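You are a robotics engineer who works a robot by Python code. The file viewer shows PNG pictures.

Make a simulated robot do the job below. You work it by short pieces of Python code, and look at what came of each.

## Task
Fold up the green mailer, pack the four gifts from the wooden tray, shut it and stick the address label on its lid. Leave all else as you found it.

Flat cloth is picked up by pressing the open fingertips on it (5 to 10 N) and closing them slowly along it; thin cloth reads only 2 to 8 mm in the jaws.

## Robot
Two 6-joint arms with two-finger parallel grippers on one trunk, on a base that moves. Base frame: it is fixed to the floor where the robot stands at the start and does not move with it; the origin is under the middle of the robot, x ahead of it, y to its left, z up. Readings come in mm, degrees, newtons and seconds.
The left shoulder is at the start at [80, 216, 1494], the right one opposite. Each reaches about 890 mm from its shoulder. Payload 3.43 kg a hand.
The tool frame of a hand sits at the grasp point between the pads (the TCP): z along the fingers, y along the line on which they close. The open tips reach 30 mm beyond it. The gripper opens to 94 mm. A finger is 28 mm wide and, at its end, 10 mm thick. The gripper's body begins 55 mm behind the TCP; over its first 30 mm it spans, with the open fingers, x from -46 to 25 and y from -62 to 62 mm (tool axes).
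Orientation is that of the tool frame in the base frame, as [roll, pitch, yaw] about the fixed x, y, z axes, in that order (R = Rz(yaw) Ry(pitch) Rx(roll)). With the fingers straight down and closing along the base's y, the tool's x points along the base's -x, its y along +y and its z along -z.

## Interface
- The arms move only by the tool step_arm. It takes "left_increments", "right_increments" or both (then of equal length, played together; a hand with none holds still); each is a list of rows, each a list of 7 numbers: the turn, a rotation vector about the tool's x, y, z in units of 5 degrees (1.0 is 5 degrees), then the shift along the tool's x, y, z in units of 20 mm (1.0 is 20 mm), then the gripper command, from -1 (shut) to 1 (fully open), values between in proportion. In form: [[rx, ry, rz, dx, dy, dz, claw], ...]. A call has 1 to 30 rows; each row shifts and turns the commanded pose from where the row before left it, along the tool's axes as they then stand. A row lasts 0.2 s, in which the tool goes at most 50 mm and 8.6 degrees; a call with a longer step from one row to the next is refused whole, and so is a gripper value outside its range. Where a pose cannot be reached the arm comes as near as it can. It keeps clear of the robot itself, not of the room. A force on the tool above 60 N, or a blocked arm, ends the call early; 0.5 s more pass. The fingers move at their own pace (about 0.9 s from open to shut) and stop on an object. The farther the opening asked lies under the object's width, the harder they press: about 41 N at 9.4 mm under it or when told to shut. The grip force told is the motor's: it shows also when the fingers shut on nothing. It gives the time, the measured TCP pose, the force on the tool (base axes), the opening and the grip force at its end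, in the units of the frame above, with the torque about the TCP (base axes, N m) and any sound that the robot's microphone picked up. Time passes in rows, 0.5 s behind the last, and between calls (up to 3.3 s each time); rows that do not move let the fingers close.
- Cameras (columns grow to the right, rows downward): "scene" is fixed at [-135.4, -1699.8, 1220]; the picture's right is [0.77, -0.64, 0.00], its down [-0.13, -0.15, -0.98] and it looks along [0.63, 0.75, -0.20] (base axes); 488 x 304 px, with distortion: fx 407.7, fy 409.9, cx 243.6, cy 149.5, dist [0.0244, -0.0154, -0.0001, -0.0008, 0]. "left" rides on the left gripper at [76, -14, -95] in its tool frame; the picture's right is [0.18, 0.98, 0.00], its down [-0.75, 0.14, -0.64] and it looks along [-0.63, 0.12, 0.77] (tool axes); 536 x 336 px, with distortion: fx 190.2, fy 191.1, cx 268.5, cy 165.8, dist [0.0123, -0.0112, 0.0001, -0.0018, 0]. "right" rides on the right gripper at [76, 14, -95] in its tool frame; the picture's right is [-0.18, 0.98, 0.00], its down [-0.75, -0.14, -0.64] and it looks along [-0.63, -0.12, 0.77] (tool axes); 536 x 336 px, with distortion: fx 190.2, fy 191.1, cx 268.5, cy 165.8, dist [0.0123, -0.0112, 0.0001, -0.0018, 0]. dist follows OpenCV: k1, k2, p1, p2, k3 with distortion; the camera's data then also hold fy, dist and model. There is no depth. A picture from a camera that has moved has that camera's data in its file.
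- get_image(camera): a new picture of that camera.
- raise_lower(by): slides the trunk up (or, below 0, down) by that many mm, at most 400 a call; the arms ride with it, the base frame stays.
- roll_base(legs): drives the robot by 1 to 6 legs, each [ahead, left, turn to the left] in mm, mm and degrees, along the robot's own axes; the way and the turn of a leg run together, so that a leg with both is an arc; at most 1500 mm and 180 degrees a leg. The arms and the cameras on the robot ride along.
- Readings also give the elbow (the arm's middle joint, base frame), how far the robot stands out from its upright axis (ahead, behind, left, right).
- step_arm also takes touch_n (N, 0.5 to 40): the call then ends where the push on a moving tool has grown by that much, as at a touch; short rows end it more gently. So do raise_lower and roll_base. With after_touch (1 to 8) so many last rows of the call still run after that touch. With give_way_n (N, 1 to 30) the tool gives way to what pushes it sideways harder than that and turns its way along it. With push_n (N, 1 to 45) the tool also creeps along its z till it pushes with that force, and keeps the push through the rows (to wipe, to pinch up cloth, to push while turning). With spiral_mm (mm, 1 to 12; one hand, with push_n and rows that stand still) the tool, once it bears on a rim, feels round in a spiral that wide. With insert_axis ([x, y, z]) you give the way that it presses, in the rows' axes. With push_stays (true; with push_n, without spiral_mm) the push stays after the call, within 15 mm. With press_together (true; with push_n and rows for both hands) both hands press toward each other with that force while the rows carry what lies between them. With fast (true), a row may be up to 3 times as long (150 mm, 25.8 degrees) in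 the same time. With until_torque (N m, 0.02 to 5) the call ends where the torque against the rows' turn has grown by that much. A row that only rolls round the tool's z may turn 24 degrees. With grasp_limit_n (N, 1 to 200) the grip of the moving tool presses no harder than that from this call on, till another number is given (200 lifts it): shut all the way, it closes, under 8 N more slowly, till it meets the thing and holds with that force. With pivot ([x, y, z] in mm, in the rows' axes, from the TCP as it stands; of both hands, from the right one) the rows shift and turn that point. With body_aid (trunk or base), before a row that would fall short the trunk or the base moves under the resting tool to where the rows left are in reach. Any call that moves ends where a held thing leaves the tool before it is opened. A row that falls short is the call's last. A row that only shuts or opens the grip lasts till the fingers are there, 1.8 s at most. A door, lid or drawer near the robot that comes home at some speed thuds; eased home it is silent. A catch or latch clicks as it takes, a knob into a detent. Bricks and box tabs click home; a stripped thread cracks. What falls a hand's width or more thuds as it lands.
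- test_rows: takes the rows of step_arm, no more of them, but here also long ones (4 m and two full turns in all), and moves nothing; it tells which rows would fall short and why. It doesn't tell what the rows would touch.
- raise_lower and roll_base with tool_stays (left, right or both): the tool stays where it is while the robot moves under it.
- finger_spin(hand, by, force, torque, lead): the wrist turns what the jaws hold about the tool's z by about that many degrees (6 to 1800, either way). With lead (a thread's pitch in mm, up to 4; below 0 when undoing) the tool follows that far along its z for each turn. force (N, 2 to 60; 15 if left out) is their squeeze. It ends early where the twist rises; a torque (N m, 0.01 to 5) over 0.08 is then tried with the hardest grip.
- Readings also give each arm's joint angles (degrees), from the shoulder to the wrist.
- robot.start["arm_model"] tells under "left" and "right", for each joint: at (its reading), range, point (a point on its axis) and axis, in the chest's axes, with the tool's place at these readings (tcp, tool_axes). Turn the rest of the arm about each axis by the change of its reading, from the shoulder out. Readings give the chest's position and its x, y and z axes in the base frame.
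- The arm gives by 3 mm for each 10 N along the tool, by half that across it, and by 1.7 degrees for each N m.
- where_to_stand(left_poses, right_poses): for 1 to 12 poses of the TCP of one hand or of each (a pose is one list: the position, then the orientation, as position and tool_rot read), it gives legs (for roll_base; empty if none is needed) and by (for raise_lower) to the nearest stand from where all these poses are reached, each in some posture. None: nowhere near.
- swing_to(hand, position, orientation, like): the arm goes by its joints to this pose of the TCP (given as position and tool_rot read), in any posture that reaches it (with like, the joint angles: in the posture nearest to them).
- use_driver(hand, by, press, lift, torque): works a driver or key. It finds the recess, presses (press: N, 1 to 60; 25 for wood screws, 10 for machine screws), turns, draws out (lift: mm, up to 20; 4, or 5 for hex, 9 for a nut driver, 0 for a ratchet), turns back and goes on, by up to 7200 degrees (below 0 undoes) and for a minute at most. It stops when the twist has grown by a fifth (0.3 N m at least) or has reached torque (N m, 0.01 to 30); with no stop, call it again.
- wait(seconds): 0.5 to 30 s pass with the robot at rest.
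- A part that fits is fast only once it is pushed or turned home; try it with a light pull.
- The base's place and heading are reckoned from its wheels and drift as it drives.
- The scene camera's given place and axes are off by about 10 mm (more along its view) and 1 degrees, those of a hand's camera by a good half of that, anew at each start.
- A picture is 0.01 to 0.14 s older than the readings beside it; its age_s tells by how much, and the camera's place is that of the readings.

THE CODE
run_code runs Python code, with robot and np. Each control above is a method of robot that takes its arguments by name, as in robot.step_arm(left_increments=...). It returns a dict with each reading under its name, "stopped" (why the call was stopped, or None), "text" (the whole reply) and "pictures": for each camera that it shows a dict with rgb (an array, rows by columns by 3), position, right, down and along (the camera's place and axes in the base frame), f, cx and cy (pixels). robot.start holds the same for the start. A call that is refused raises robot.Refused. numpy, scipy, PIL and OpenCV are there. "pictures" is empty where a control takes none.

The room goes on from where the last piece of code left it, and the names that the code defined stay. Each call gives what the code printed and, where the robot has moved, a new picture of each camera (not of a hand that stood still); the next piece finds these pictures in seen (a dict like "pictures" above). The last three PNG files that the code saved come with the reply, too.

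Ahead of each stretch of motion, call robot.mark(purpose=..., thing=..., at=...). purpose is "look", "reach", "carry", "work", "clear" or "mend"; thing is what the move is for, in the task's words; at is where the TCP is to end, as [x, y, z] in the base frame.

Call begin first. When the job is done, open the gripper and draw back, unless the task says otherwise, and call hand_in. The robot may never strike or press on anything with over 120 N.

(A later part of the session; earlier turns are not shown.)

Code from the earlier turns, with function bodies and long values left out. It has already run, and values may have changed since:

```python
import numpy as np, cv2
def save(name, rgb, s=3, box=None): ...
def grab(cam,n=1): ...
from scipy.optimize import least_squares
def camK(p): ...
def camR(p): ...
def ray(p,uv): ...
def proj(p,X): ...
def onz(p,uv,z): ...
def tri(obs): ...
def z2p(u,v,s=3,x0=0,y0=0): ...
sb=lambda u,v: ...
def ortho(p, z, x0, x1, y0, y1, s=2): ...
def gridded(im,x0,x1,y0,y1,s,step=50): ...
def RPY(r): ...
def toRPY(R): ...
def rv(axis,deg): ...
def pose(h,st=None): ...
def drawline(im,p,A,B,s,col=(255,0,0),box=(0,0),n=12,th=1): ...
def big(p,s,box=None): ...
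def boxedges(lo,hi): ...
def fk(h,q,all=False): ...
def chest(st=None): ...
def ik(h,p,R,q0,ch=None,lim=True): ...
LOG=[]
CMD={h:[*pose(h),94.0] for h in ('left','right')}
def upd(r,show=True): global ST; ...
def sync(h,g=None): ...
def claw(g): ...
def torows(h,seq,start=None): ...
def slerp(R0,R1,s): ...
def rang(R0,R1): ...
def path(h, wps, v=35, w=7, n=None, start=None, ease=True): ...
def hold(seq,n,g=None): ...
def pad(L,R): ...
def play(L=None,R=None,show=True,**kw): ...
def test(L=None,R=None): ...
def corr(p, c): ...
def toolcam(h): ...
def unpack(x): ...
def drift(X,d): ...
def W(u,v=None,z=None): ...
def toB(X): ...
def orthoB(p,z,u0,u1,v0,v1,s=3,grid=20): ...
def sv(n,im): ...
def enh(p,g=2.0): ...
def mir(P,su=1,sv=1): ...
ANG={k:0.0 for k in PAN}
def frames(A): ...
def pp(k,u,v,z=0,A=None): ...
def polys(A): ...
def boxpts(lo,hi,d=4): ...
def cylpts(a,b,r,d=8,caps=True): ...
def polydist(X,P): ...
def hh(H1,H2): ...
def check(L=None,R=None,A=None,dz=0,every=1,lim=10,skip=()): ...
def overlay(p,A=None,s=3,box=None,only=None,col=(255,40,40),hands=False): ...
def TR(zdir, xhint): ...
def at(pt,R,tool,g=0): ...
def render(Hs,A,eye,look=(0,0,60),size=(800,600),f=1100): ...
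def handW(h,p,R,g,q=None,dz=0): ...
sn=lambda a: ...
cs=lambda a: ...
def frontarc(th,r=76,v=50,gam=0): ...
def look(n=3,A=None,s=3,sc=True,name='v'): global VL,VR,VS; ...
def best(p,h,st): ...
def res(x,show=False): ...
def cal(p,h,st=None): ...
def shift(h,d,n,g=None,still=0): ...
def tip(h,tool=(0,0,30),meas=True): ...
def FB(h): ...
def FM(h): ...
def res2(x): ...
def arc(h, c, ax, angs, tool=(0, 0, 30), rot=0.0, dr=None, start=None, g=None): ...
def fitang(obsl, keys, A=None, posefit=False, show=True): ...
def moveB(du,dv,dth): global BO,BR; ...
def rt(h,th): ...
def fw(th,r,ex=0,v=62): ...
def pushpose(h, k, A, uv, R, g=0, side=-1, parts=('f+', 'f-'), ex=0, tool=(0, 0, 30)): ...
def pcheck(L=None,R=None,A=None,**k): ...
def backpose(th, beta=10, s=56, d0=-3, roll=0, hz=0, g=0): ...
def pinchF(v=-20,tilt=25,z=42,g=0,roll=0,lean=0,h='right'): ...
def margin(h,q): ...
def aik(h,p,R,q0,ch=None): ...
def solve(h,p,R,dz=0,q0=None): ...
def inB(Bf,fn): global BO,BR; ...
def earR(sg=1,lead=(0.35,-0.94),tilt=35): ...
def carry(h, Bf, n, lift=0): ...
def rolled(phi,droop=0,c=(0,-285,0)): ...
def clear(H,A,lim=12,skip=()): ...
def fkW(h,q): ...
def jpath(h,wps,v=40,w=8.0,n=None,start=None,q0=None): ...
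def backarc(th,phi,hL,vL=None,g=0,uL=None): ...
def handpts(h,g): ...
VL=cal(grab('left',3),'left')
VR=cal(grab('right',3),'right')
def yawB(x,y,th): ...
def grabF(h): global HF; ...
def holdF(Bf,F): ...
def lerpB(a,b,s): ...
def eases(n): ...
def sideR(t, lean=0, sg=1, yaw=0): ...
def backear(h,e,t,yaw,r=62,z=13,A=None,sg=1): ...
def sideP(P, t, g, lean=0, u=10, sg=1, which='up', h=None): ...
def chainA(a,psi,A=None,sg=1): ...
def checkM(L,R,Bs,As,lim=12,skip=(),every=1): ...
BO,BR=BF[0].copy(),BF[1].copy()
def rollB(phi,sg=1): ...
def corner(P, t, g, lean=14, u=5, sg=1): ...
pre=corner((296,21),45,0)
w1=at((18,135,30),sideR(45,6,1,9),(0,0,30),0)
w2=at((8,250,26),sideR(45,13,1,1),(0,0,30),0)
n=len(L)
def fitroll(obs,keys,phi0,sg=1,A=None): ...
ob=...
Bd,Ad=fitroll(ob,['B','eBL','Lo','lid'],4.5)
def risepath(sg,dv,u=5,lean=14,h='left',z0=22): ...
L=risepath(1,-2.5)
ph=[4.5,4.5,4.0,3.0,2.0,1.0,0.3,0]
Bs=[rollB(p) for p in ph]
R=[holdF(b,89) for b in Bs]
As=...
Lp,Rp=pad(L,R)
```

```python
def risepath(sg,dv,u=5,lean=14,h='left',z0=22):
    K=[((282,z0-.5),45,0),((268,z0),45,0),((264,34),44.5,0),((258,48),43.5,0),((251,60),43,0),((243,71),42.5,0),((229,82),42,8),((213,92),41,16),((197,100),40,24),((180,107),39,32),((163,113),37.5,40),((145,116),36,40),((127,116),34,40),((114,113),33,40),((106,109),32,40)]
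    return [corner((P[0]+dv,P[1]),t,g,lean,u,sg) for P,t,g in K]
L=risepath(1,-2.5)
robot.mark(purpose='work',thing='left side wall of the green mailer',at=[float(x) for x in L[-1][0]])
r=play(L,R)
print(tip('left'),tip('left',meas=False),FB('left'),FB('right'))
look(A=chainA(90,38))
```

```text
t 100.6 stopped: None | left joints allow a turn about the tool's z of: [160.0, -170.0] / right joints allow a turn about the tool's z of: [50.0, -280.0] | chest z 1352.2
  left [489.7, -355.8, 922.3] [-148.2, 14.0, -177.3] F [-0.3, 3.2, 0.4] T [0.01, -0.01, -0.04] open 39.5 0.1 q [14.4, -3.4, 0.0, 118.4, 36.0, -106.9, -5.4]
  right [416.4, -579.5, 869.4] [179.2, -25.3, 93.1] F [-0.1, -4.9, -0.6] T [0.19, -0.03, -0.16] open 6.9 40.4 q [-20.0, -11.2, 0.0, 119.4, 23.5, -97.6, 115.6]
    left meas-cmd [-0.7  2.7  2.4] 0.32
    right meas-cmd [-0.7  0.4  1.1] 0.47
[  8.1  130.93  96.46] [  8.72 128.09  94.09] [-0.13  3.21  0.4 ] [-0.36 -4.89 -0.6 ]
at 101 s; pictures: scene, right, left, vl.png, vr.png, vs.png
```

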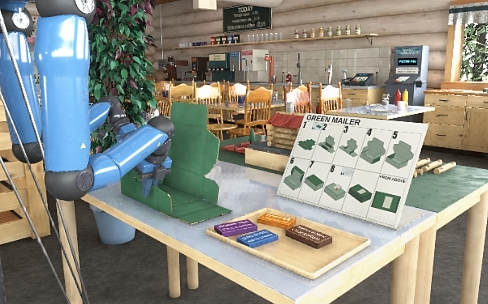

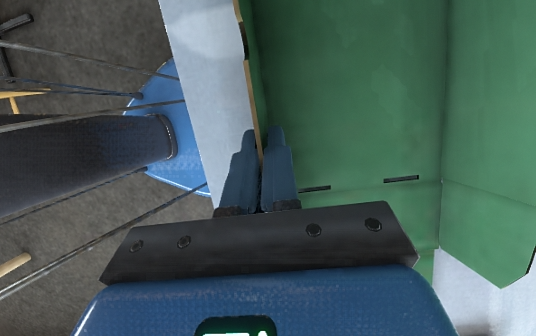

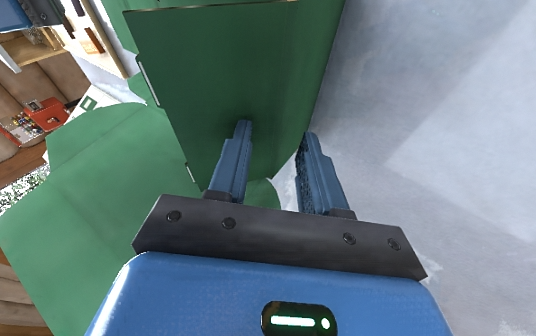

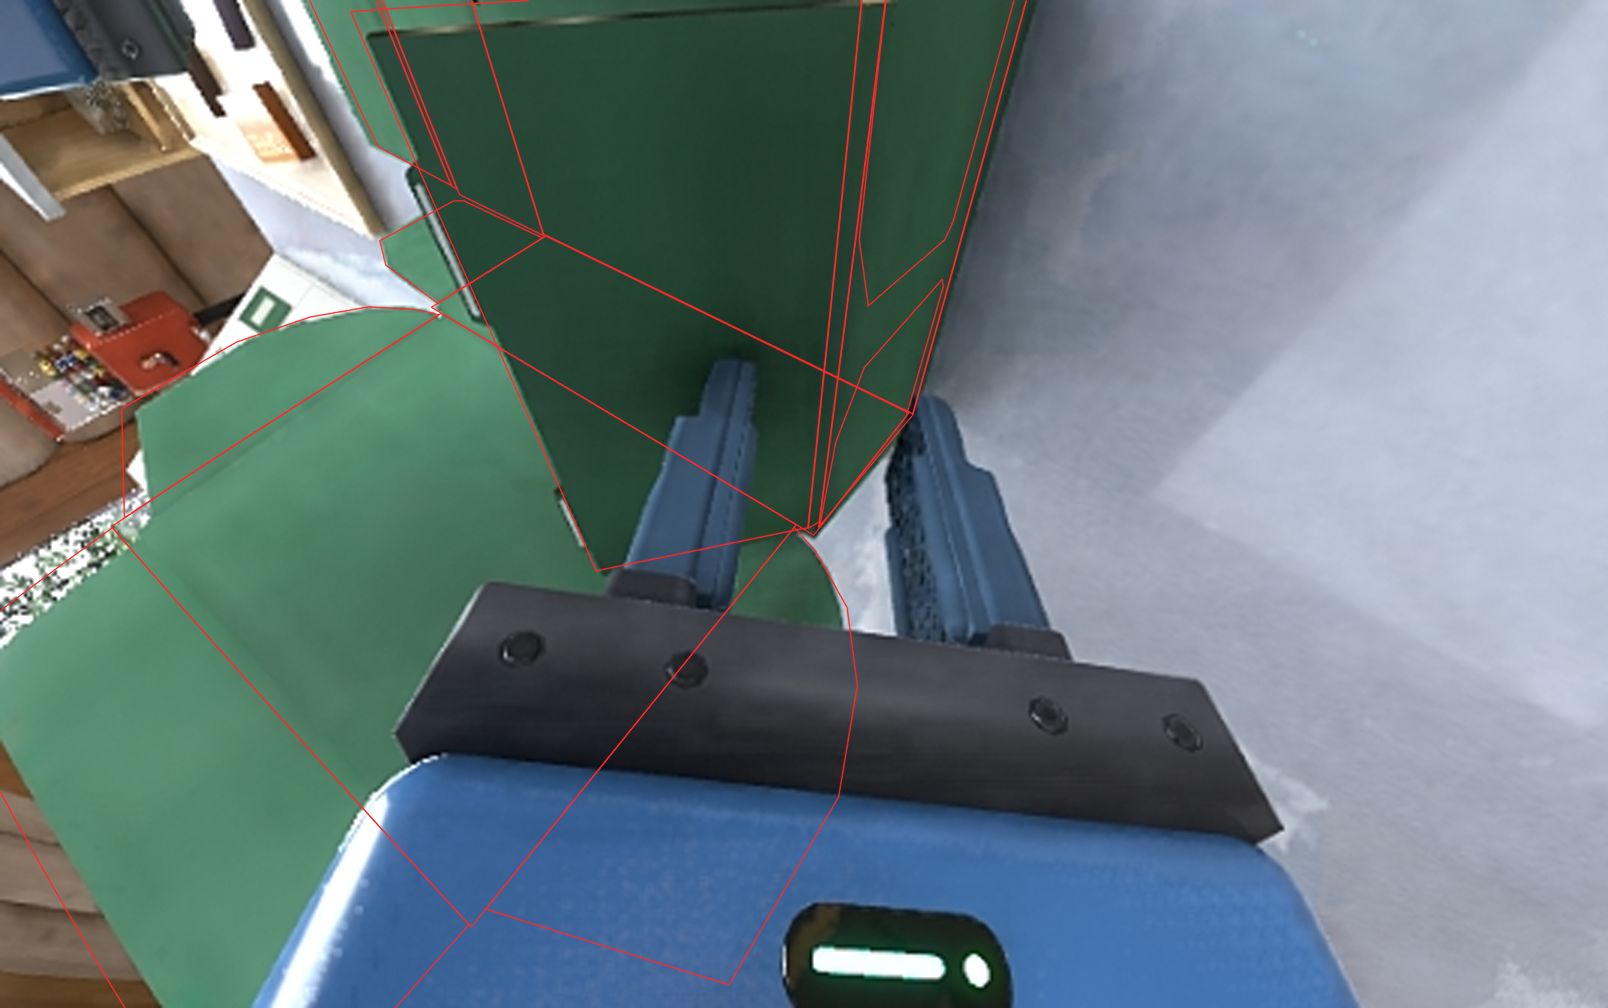

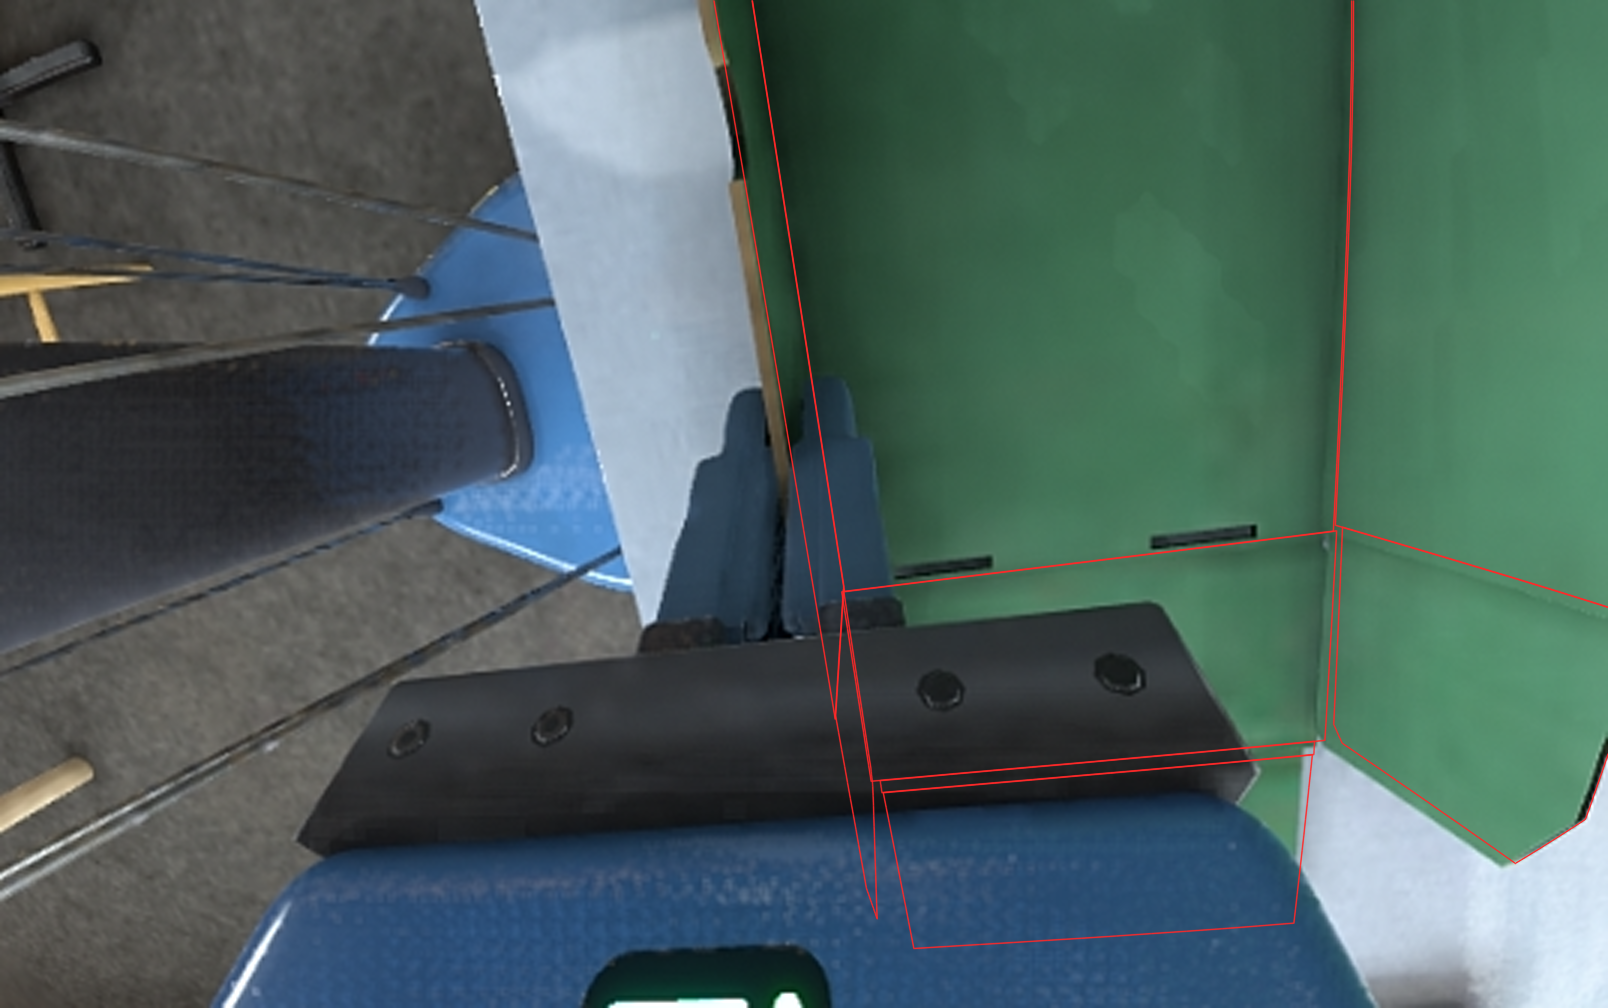

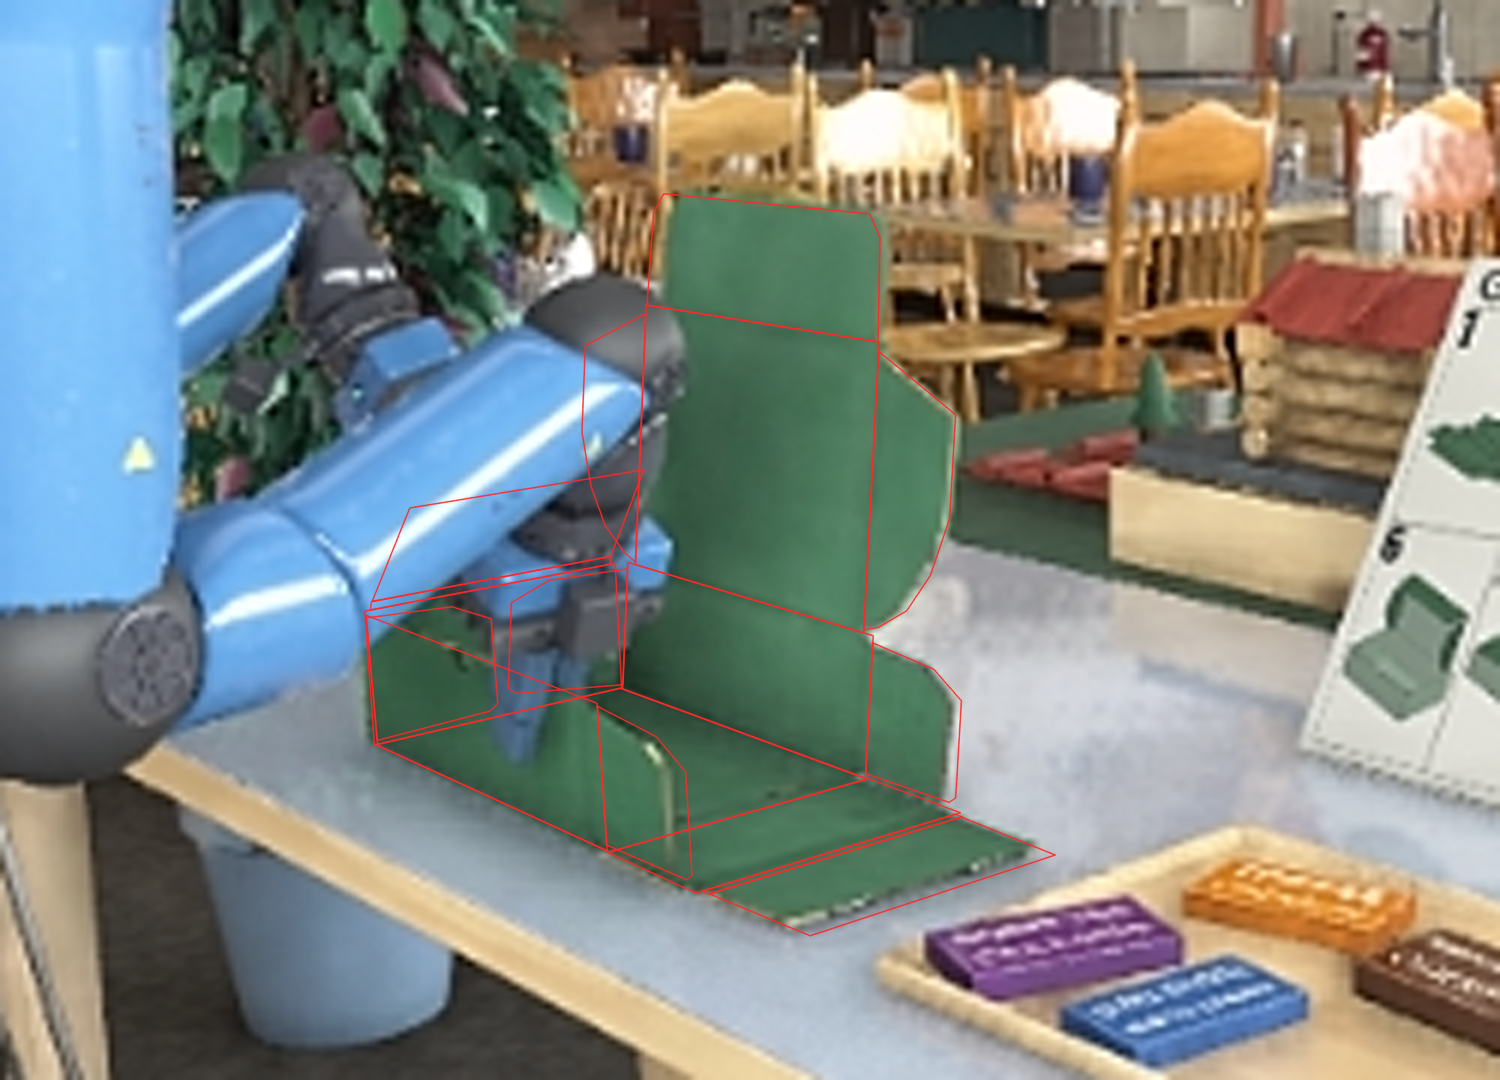

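```python
def rollpath(sg,dv,dz=0,u=5,lean=14):
    K=[((141,78),31),((135,71),28.5),((130.5,65),25),((128,59),20.5),((127.2,53),15),((127,46),9.5),((127.3,38),5),((127.7,30),2),((128,23),0)]
    return [sideP((Q[0]+dv,Q[1]+dz),t,40,lean,u,sg,which='lo') for Q,t in K]
L=rollpath(1,-1.5,-1.5)
As=[chainA(90,p) for p in (52,70,88,103,116,128,138,145,150)]
check(L,None,As,lim=6,skip=('F',))
print(robot.test_rows(left_increments=torows('left',L))['text'])
robot.mark(purpose='work',thing='left side wall of the green mailer',at=[float(x) for x in L[-1][0]])
r=play(L,touch_n=25)
print(tip('left'),tip('left',meas=False),FB('left'),FB('right'))
look(A=chainA(90,150))
```

```text
0  l q[12, -5, 119, 35, -105, -5] {'f-:Li': -1.1} r q {} hh 151.4
1  l q[10, -6, 119, 31, -103, -3] {'f-:Li': -1.1} r q {} hh 142.3
2  l q[6, -7, 120, 27, -101, -2] {'f+:eBL': 1.4, 'f+:Lo': 3.4, 'f-:Li': -1.0} r q {} hh 133.3
3  l q[3, -7, 120, 21, -99, 1] {'f+:eFL': 3.5, 'f+:eBL': -1.0, 'f+:Lo': 0.9, 'f-:Li': -1.1} r q {} hh 125.5
4  l q[-2, -7, 120, 15, -98, 4] {'f+:eFL': 2.7, 'f+:eBL': -1.1, 'f+:Lo': 0.1, 'f-:Li': -1.1} r q {} hh 117.1
5  l q[-6, -7, 120, 8, -97, 7] {'f+:eFL': 2.5, 'f+:eBL': -1.1, 'f+:Lo': -0.1, 'f-:Li': -1.1} r q {} hh 106.7
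6  l q[-10, -7, 118, 3, -96, 9] {'f+:eFL': 2.8, 'f+:eBL': -1.1, 'f+:Lo': 0.2, 'f-:Li': -1.1} r q {} hh 98.3
7  l q[-12, -7, 117, -1, -95, 11] {'f+:eFL': 3.2, 'f+:eBL': -1.1, 'f+:Lo': 0.6, 'f-:Li': -1.1} r q {} hh 95.2
8  l q[-13, -7, 115, -3, -94, 12] {'f+:eFL': 3.4, 'f+:eBL': -1.1, 'f+:Lo': 0.9, 'f-:Li': -1.1} r q {} hh 93.3
every row is in reach
t 104.3 stopped: None | left joints allow a turn about the tool's z of: [180.0, -160.0] | chest z 1352.2
  left [485.6, -394.6, 855.2] [-180.0, 14.1, -177.0] F [0.1, 5.1, 4.9] T [-0.04, 0.02, 0.01] open 41.1 3.7 q [-12.7, -7.5, 0.0, 115.6, -3.1, -94.3, 11.9]
  right [416.1, -579.6, 869.4] [179.2, -25.1, 93.2] F [0.2, -3.0, -2.3] T [-0.02, 0.0, -0.06] open 6.9 41.1 q [-20.0, -11.2, 0.0, 119.4, 23.5, -97.7, 115.4]
    left meas-cmd [-1.9  1.6  3.5] 0.1
[  3.2  108.24  25.  ] [  5.  106.5  21.5] [0.37 5.09 4.9 ] [ 0.04 -3.01 -2.3 ]
at 104 s; pictures: scene, left, vl.png, vr.png, vs.png
```

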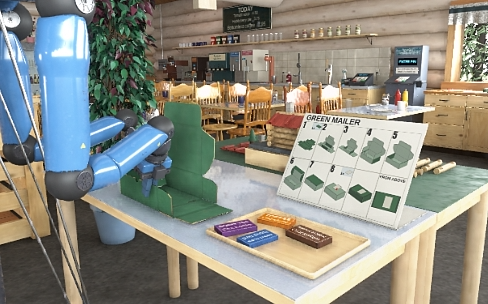

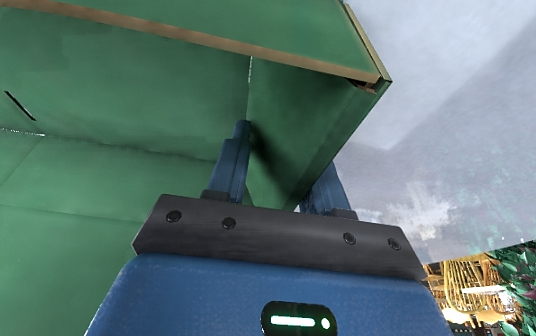

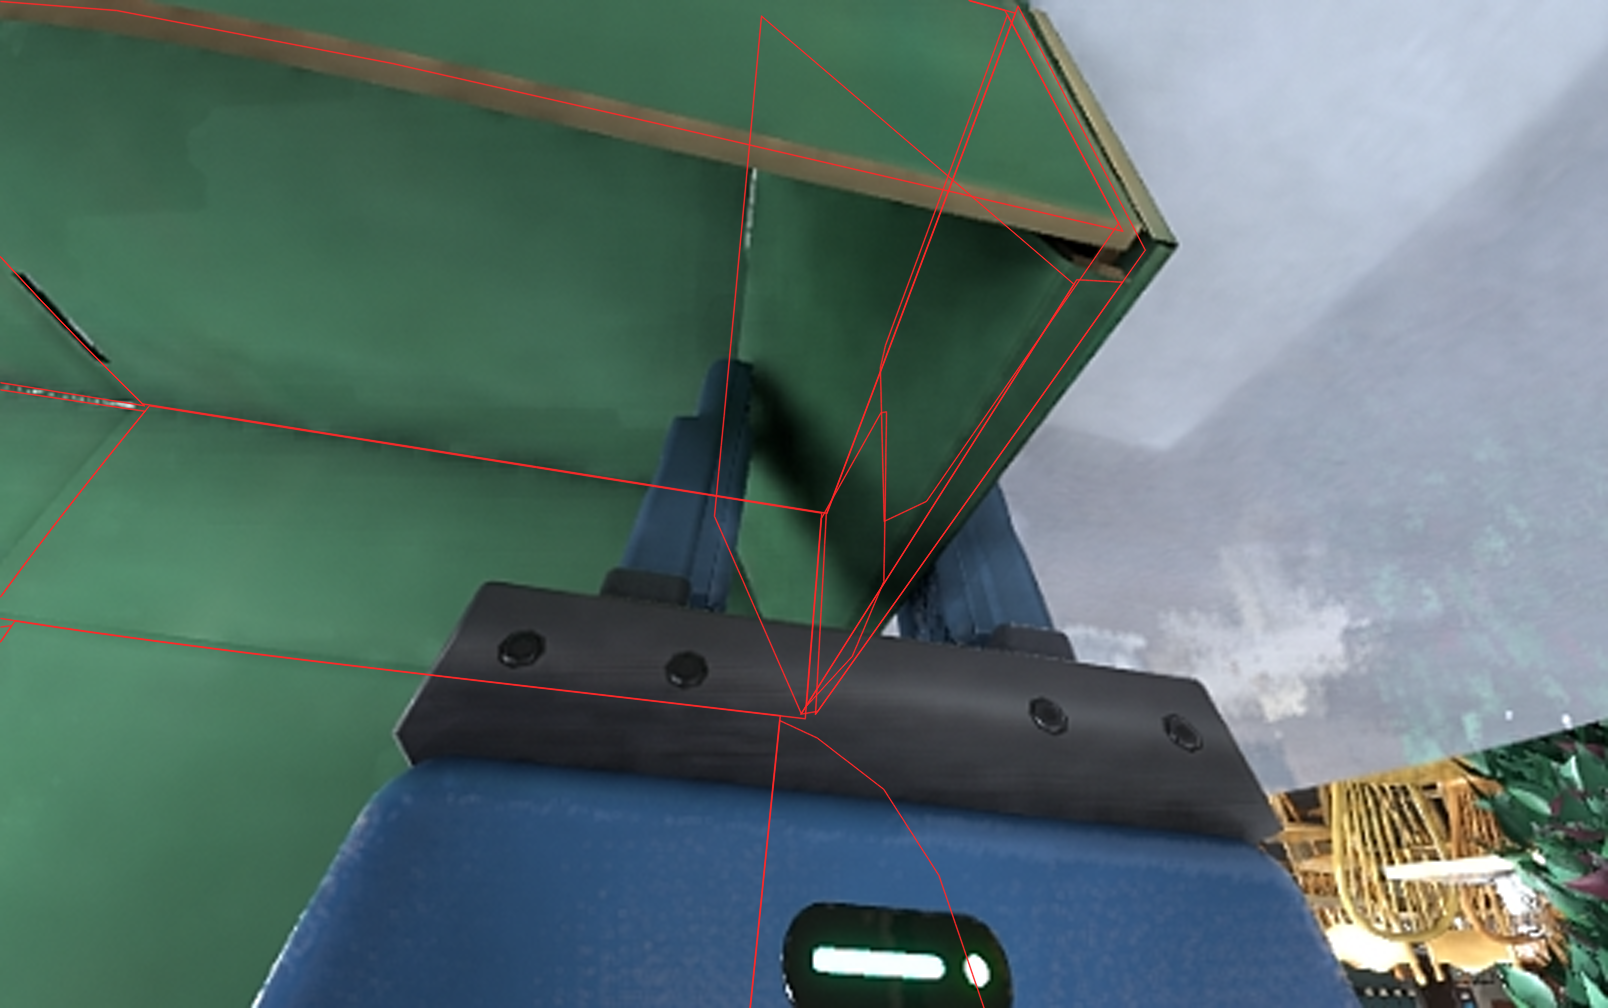

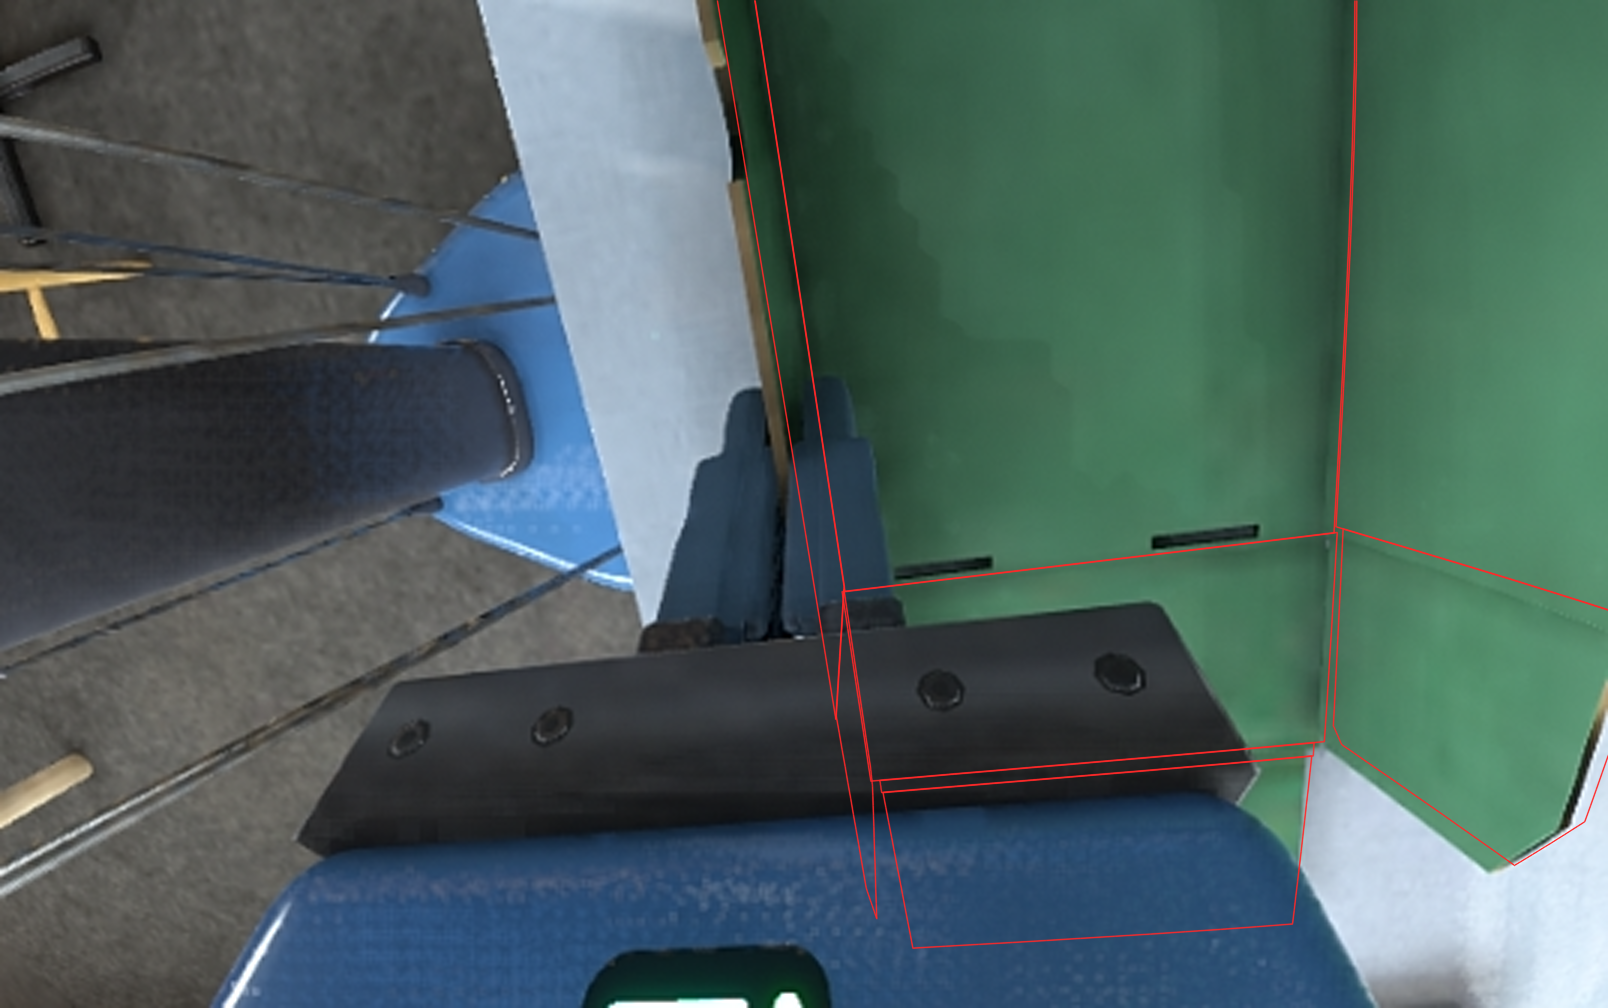

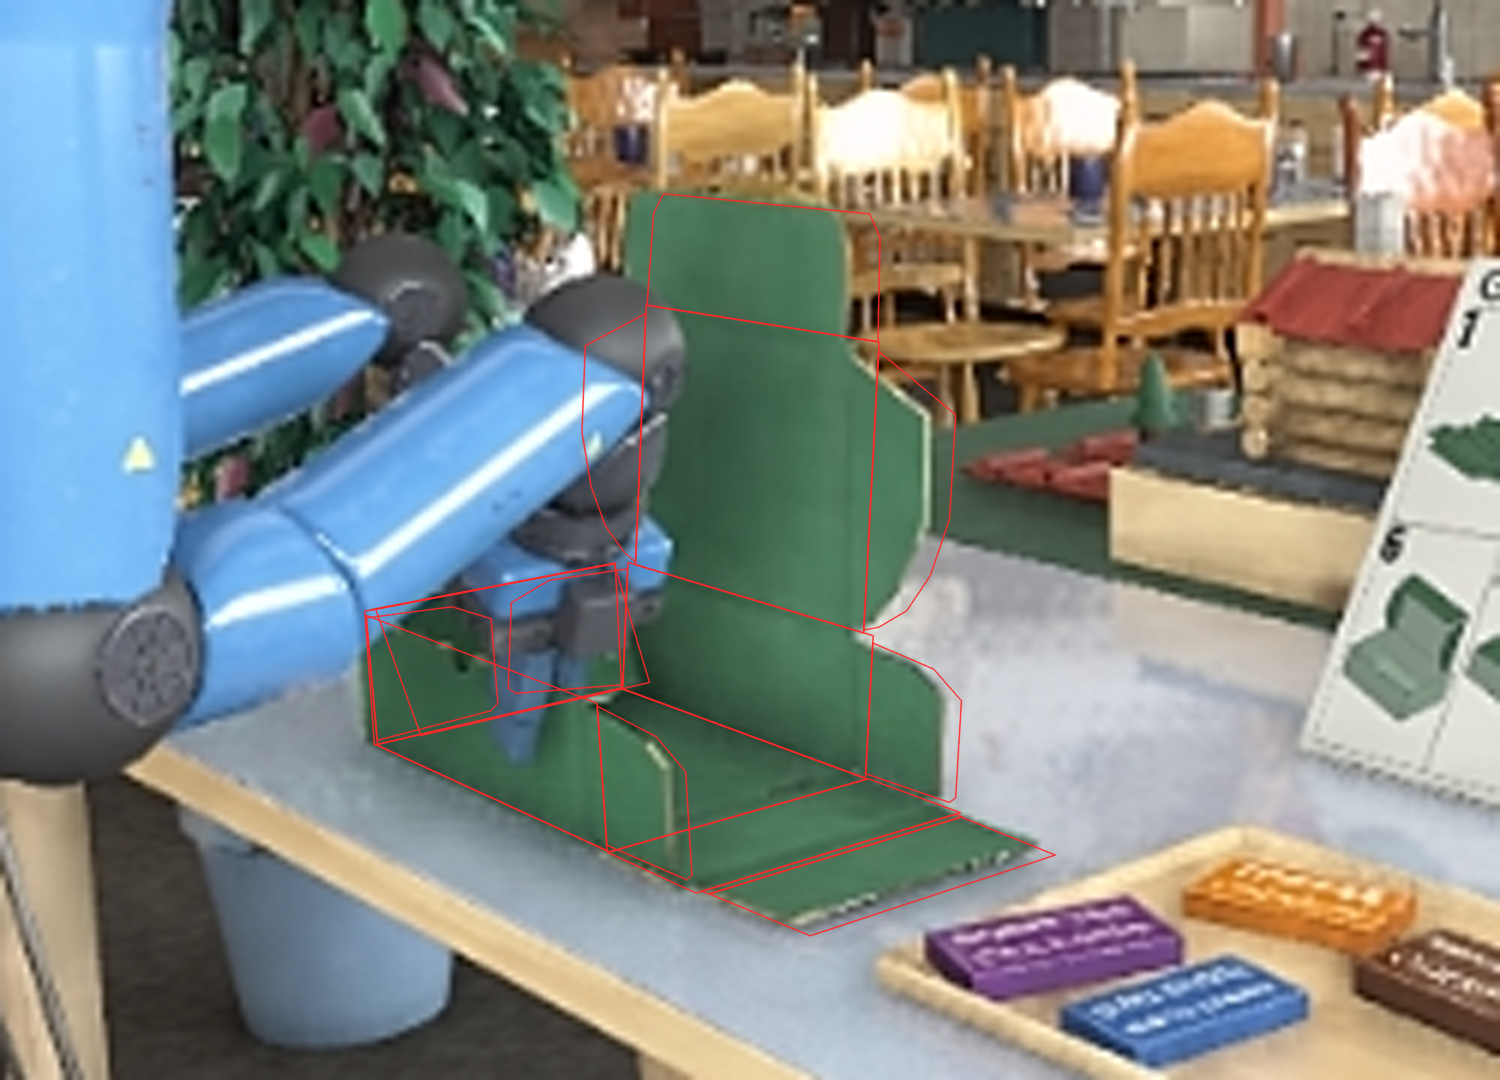

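```python
ANG['B']=89; ANG['eBL']=90; ANG['eFL']=90
def pinchpath(h,sg,dv=14.3,dz=-8):
    p,R,_=CMD[h]; gs=[34,28,22,16,10,0]; fs=[.15,.35,.55,.75,.92,1]; zs=[.3,.55,.75,.9,1,1]
    return hold([(p+BR@np.array([0,sg*dv*f,dz*z]),R,g) for g,f,z in zip(gs,fs,zs)],3)
L=pinchpath('left',1)
robot.mark(purpose='work',thing='left side wall of the green mailer',at=[float(x) for x in L[-1][0]])
r=play(L)
print(tip('left'),tip('left',meas=False),FB('left'),FB('right'))
look(A=chainA(90,180))
```

```text
t 106.3 stopped: None | left joints allow a turn about the tool's z of: [180.0, -160.0] | chest z 1353.9
  left [485.5, -381.2, 849.3] [-179.1, 14.4, -176.7] F [-1.3, 1.3, 14.6] T [-0.31, 0.01, 0.0] open 15.3 37.5 q [-9.7, -8.2, 0.0, 115.3, -1.6, -92.8, 9.4]
  right [414.4, -579.9, 868.3] [179.1, -25.2, 93.5] F [0.5, 1.5, -2.8] T [-0.07, 0.01, -0.01] open 6.9 41.2 q [-20.1, -11.1, 0.0, 119.2, 23.6, -97.4, 115.4]
    left meas-cmd [-1.3  0.8  5.6] 0.96
[  3.95 121.2   19.15] [  5.  120.8  13.5] [-1.23  1.37 14.6 ] [ 0.58  1.47 -2.8 ]
at 106 s; pictures: scene, left, vl.png, vr.png, vs.png
```

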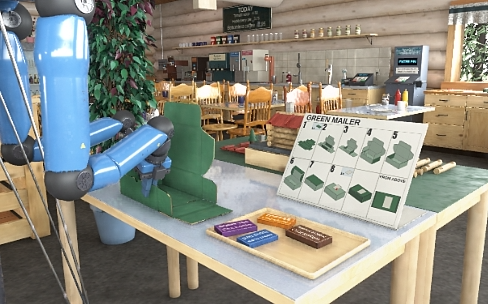

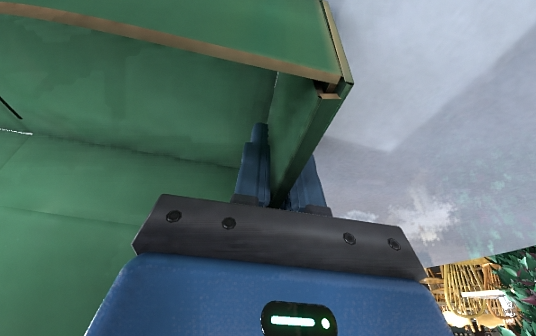

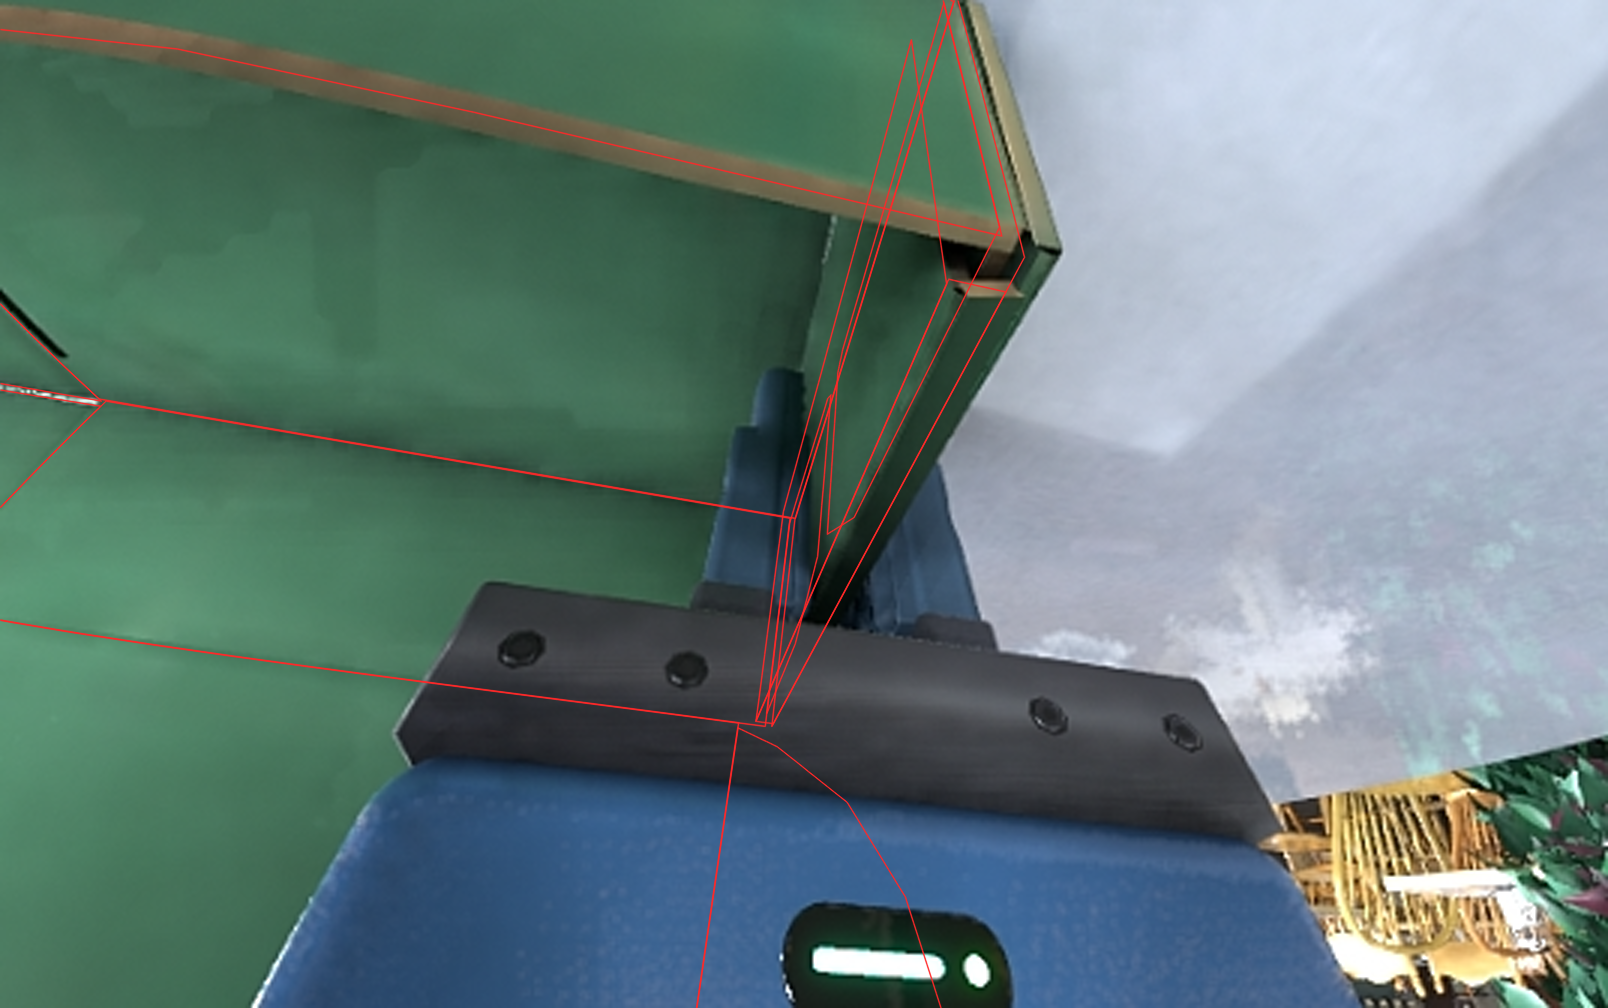

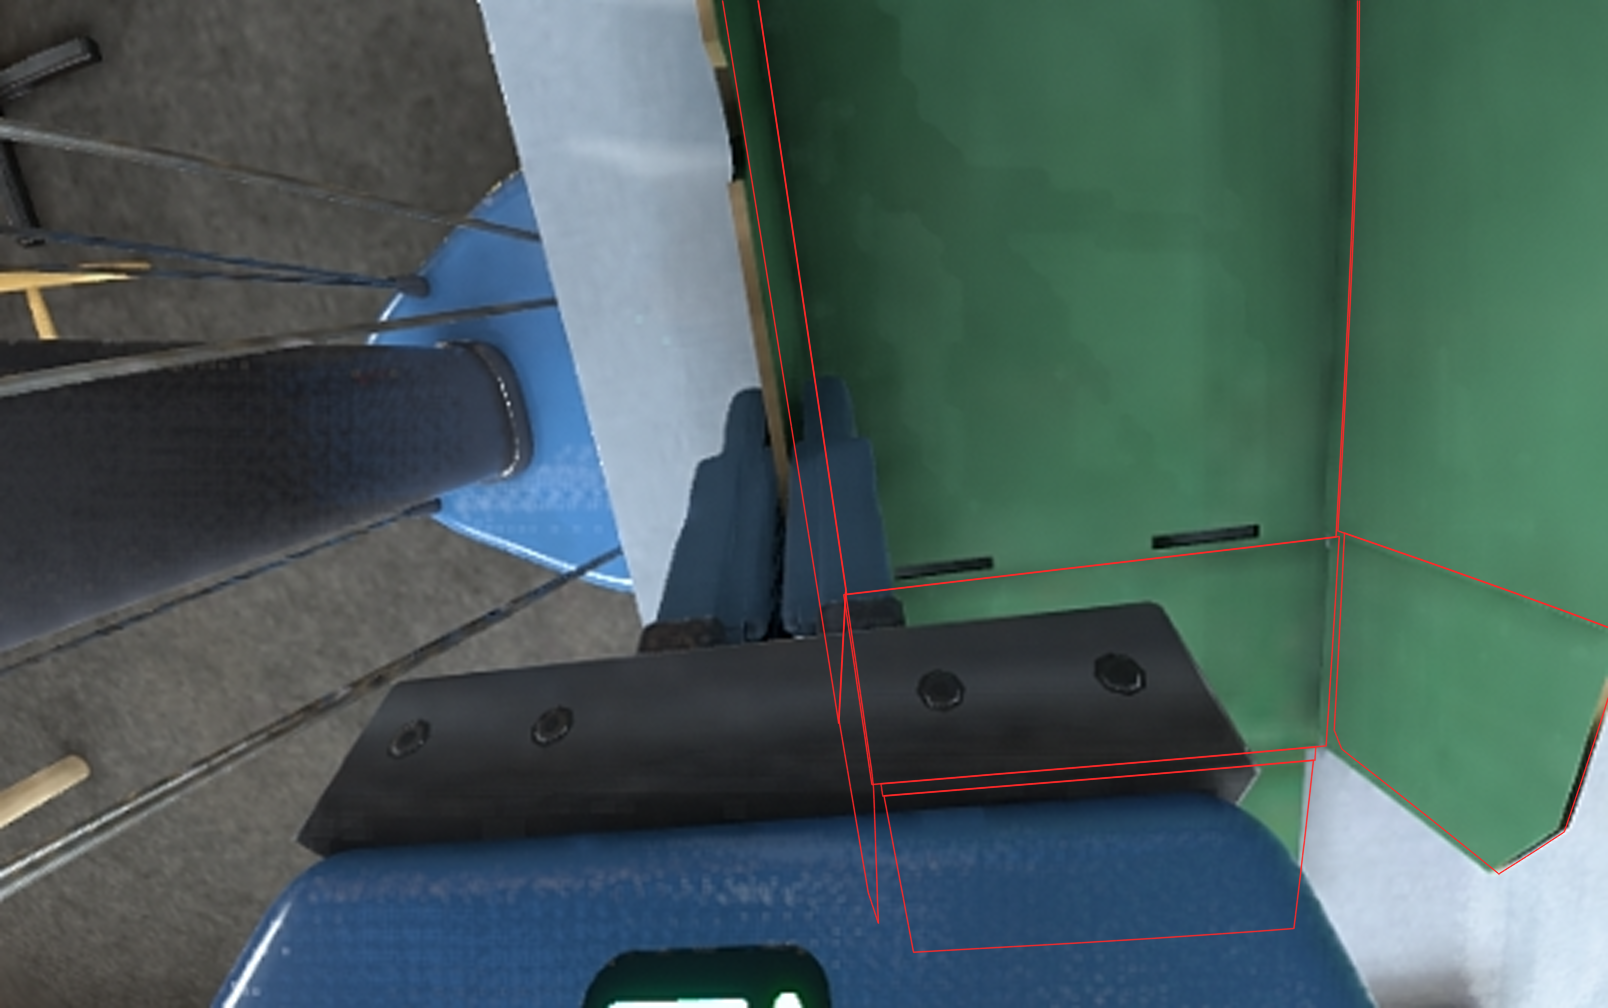

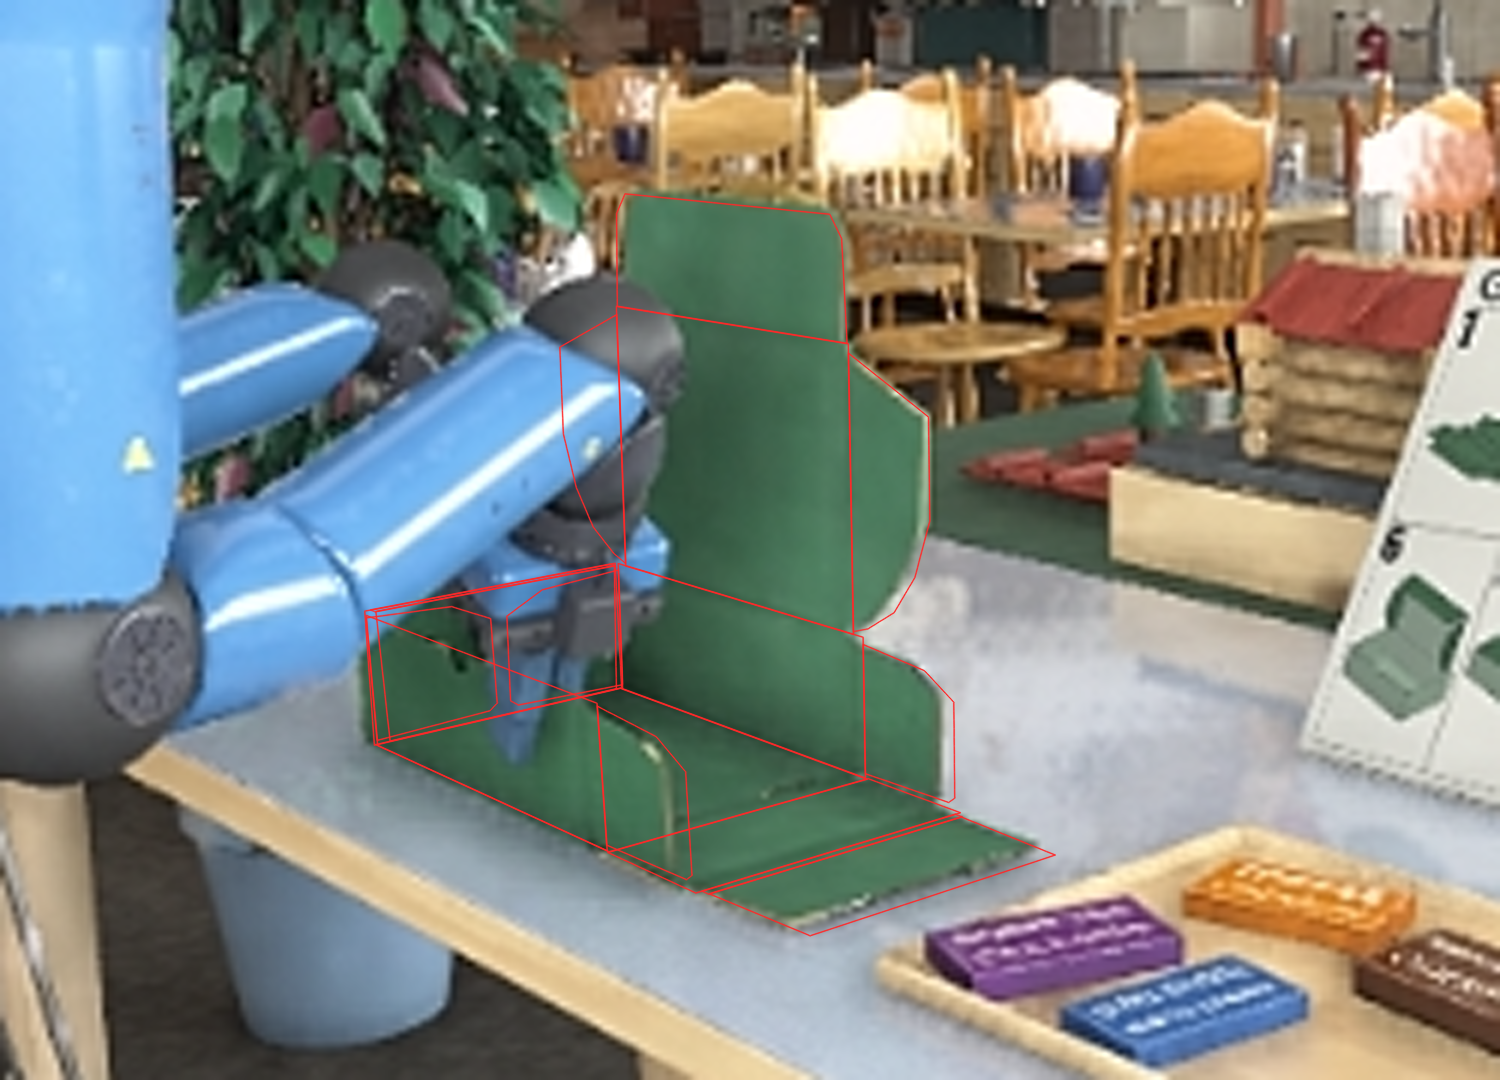

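```python
P=cal(grab('left',8),'left')
a=P['rgb'].astype(np.float32); P2=dict(P); P2['rgb']=np.clip(255*(a/160)**0.7,0,255).astype(np.uint8)
sv('z1',big(P2,7,(220,0,380,215)))
sv('z2',big(cal(grab('scene',6),'scene'),12,(115,155,205,215)))
# where does the foot line of the inner wall lie?
for uv in ((835,217),(826,262),(812,330),(804,365)):
    print(toB(onz(P,z2p(*uv),802.2))[0].round(1))
print(toB(onz(P,z2p(975,3),801.1))[0].round(1), toB(onz(P,z2p(1061,248),801.1+78.5))[0].round(1),toB(onz(P,z2p(1027,232),801.1+76.5))[0].round(1),toB(onz(P,z2p(957,294),801.1+79.5))[0].round(1),toB(onz(P,z2p(1023,295),801.1+79.5))[0].round(1))
print(LOG[-1])
```

```text
[-40.6 113.1   1.1]
[-29.7 113.4   1.1]
[ -9.8 113.9   1.1]
[  2.4 114.    1.1]
[-81.  128.1   0. ] [-82.9 127.1  78.5] [-82.6 124.5  76.5] [-77.3 120.   79.5] [-78.6 125.7  79.5]
time_s: 106.3
left_position: [485.5, -381.2, 849.3]
left_tool_rot: [-179.1, 14.4, -176.7]
left_force: [-1.3, 1.3, 14.6]
left_mean force: [-0.93, 0.6, 14.07]
left_wrist_torque: [-0.31, 0.01, 0.0]
left_opening: 15.3
left_grasp_force: 37.5
left_joint angles: [-9.7, -8.2, 0.0, 115.3, -1.6, -92.8, 9.4]
left_elbow: [122.2, -343.7, 990.6]
right_position: [414.4, -579.9, 868.3]
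right_tool_rot: [179.1, -25.2, 93.5]
right_force: [0.5, 1.5, -2.8]
right_mean force: [-0.22, 0.55, -3.93]
right_wrist_torque: [-0.07, 0.01, -0.01]
right_opening: 6.9
right_grasp_force: 41.2
right_joint angles: [-20.1, -11.1, 0.0, 119.2, 23.6, -97.4, 115.4]
right_elbow: [131.3, -791.5, 994.9]
left joints allow a turn about the tool's z of: [180.0, -160.0]
trunk travel left (down, up): [-685.0, 155.0]
robot x, y, heading: [71.6, -566.3, 3.0]
stands out: [455.0, 345.0, 344.0, 342.0]
chest position: [68.1, -566.5, 1353.9]
chest axes: [[0.9985, 0.0548, 0.0009], [-0.0548, 0.9985, 0.0001], [-0.0009, -0.0001, 1.0]]
at 106 s; pictures: z1.png, z2.png
```

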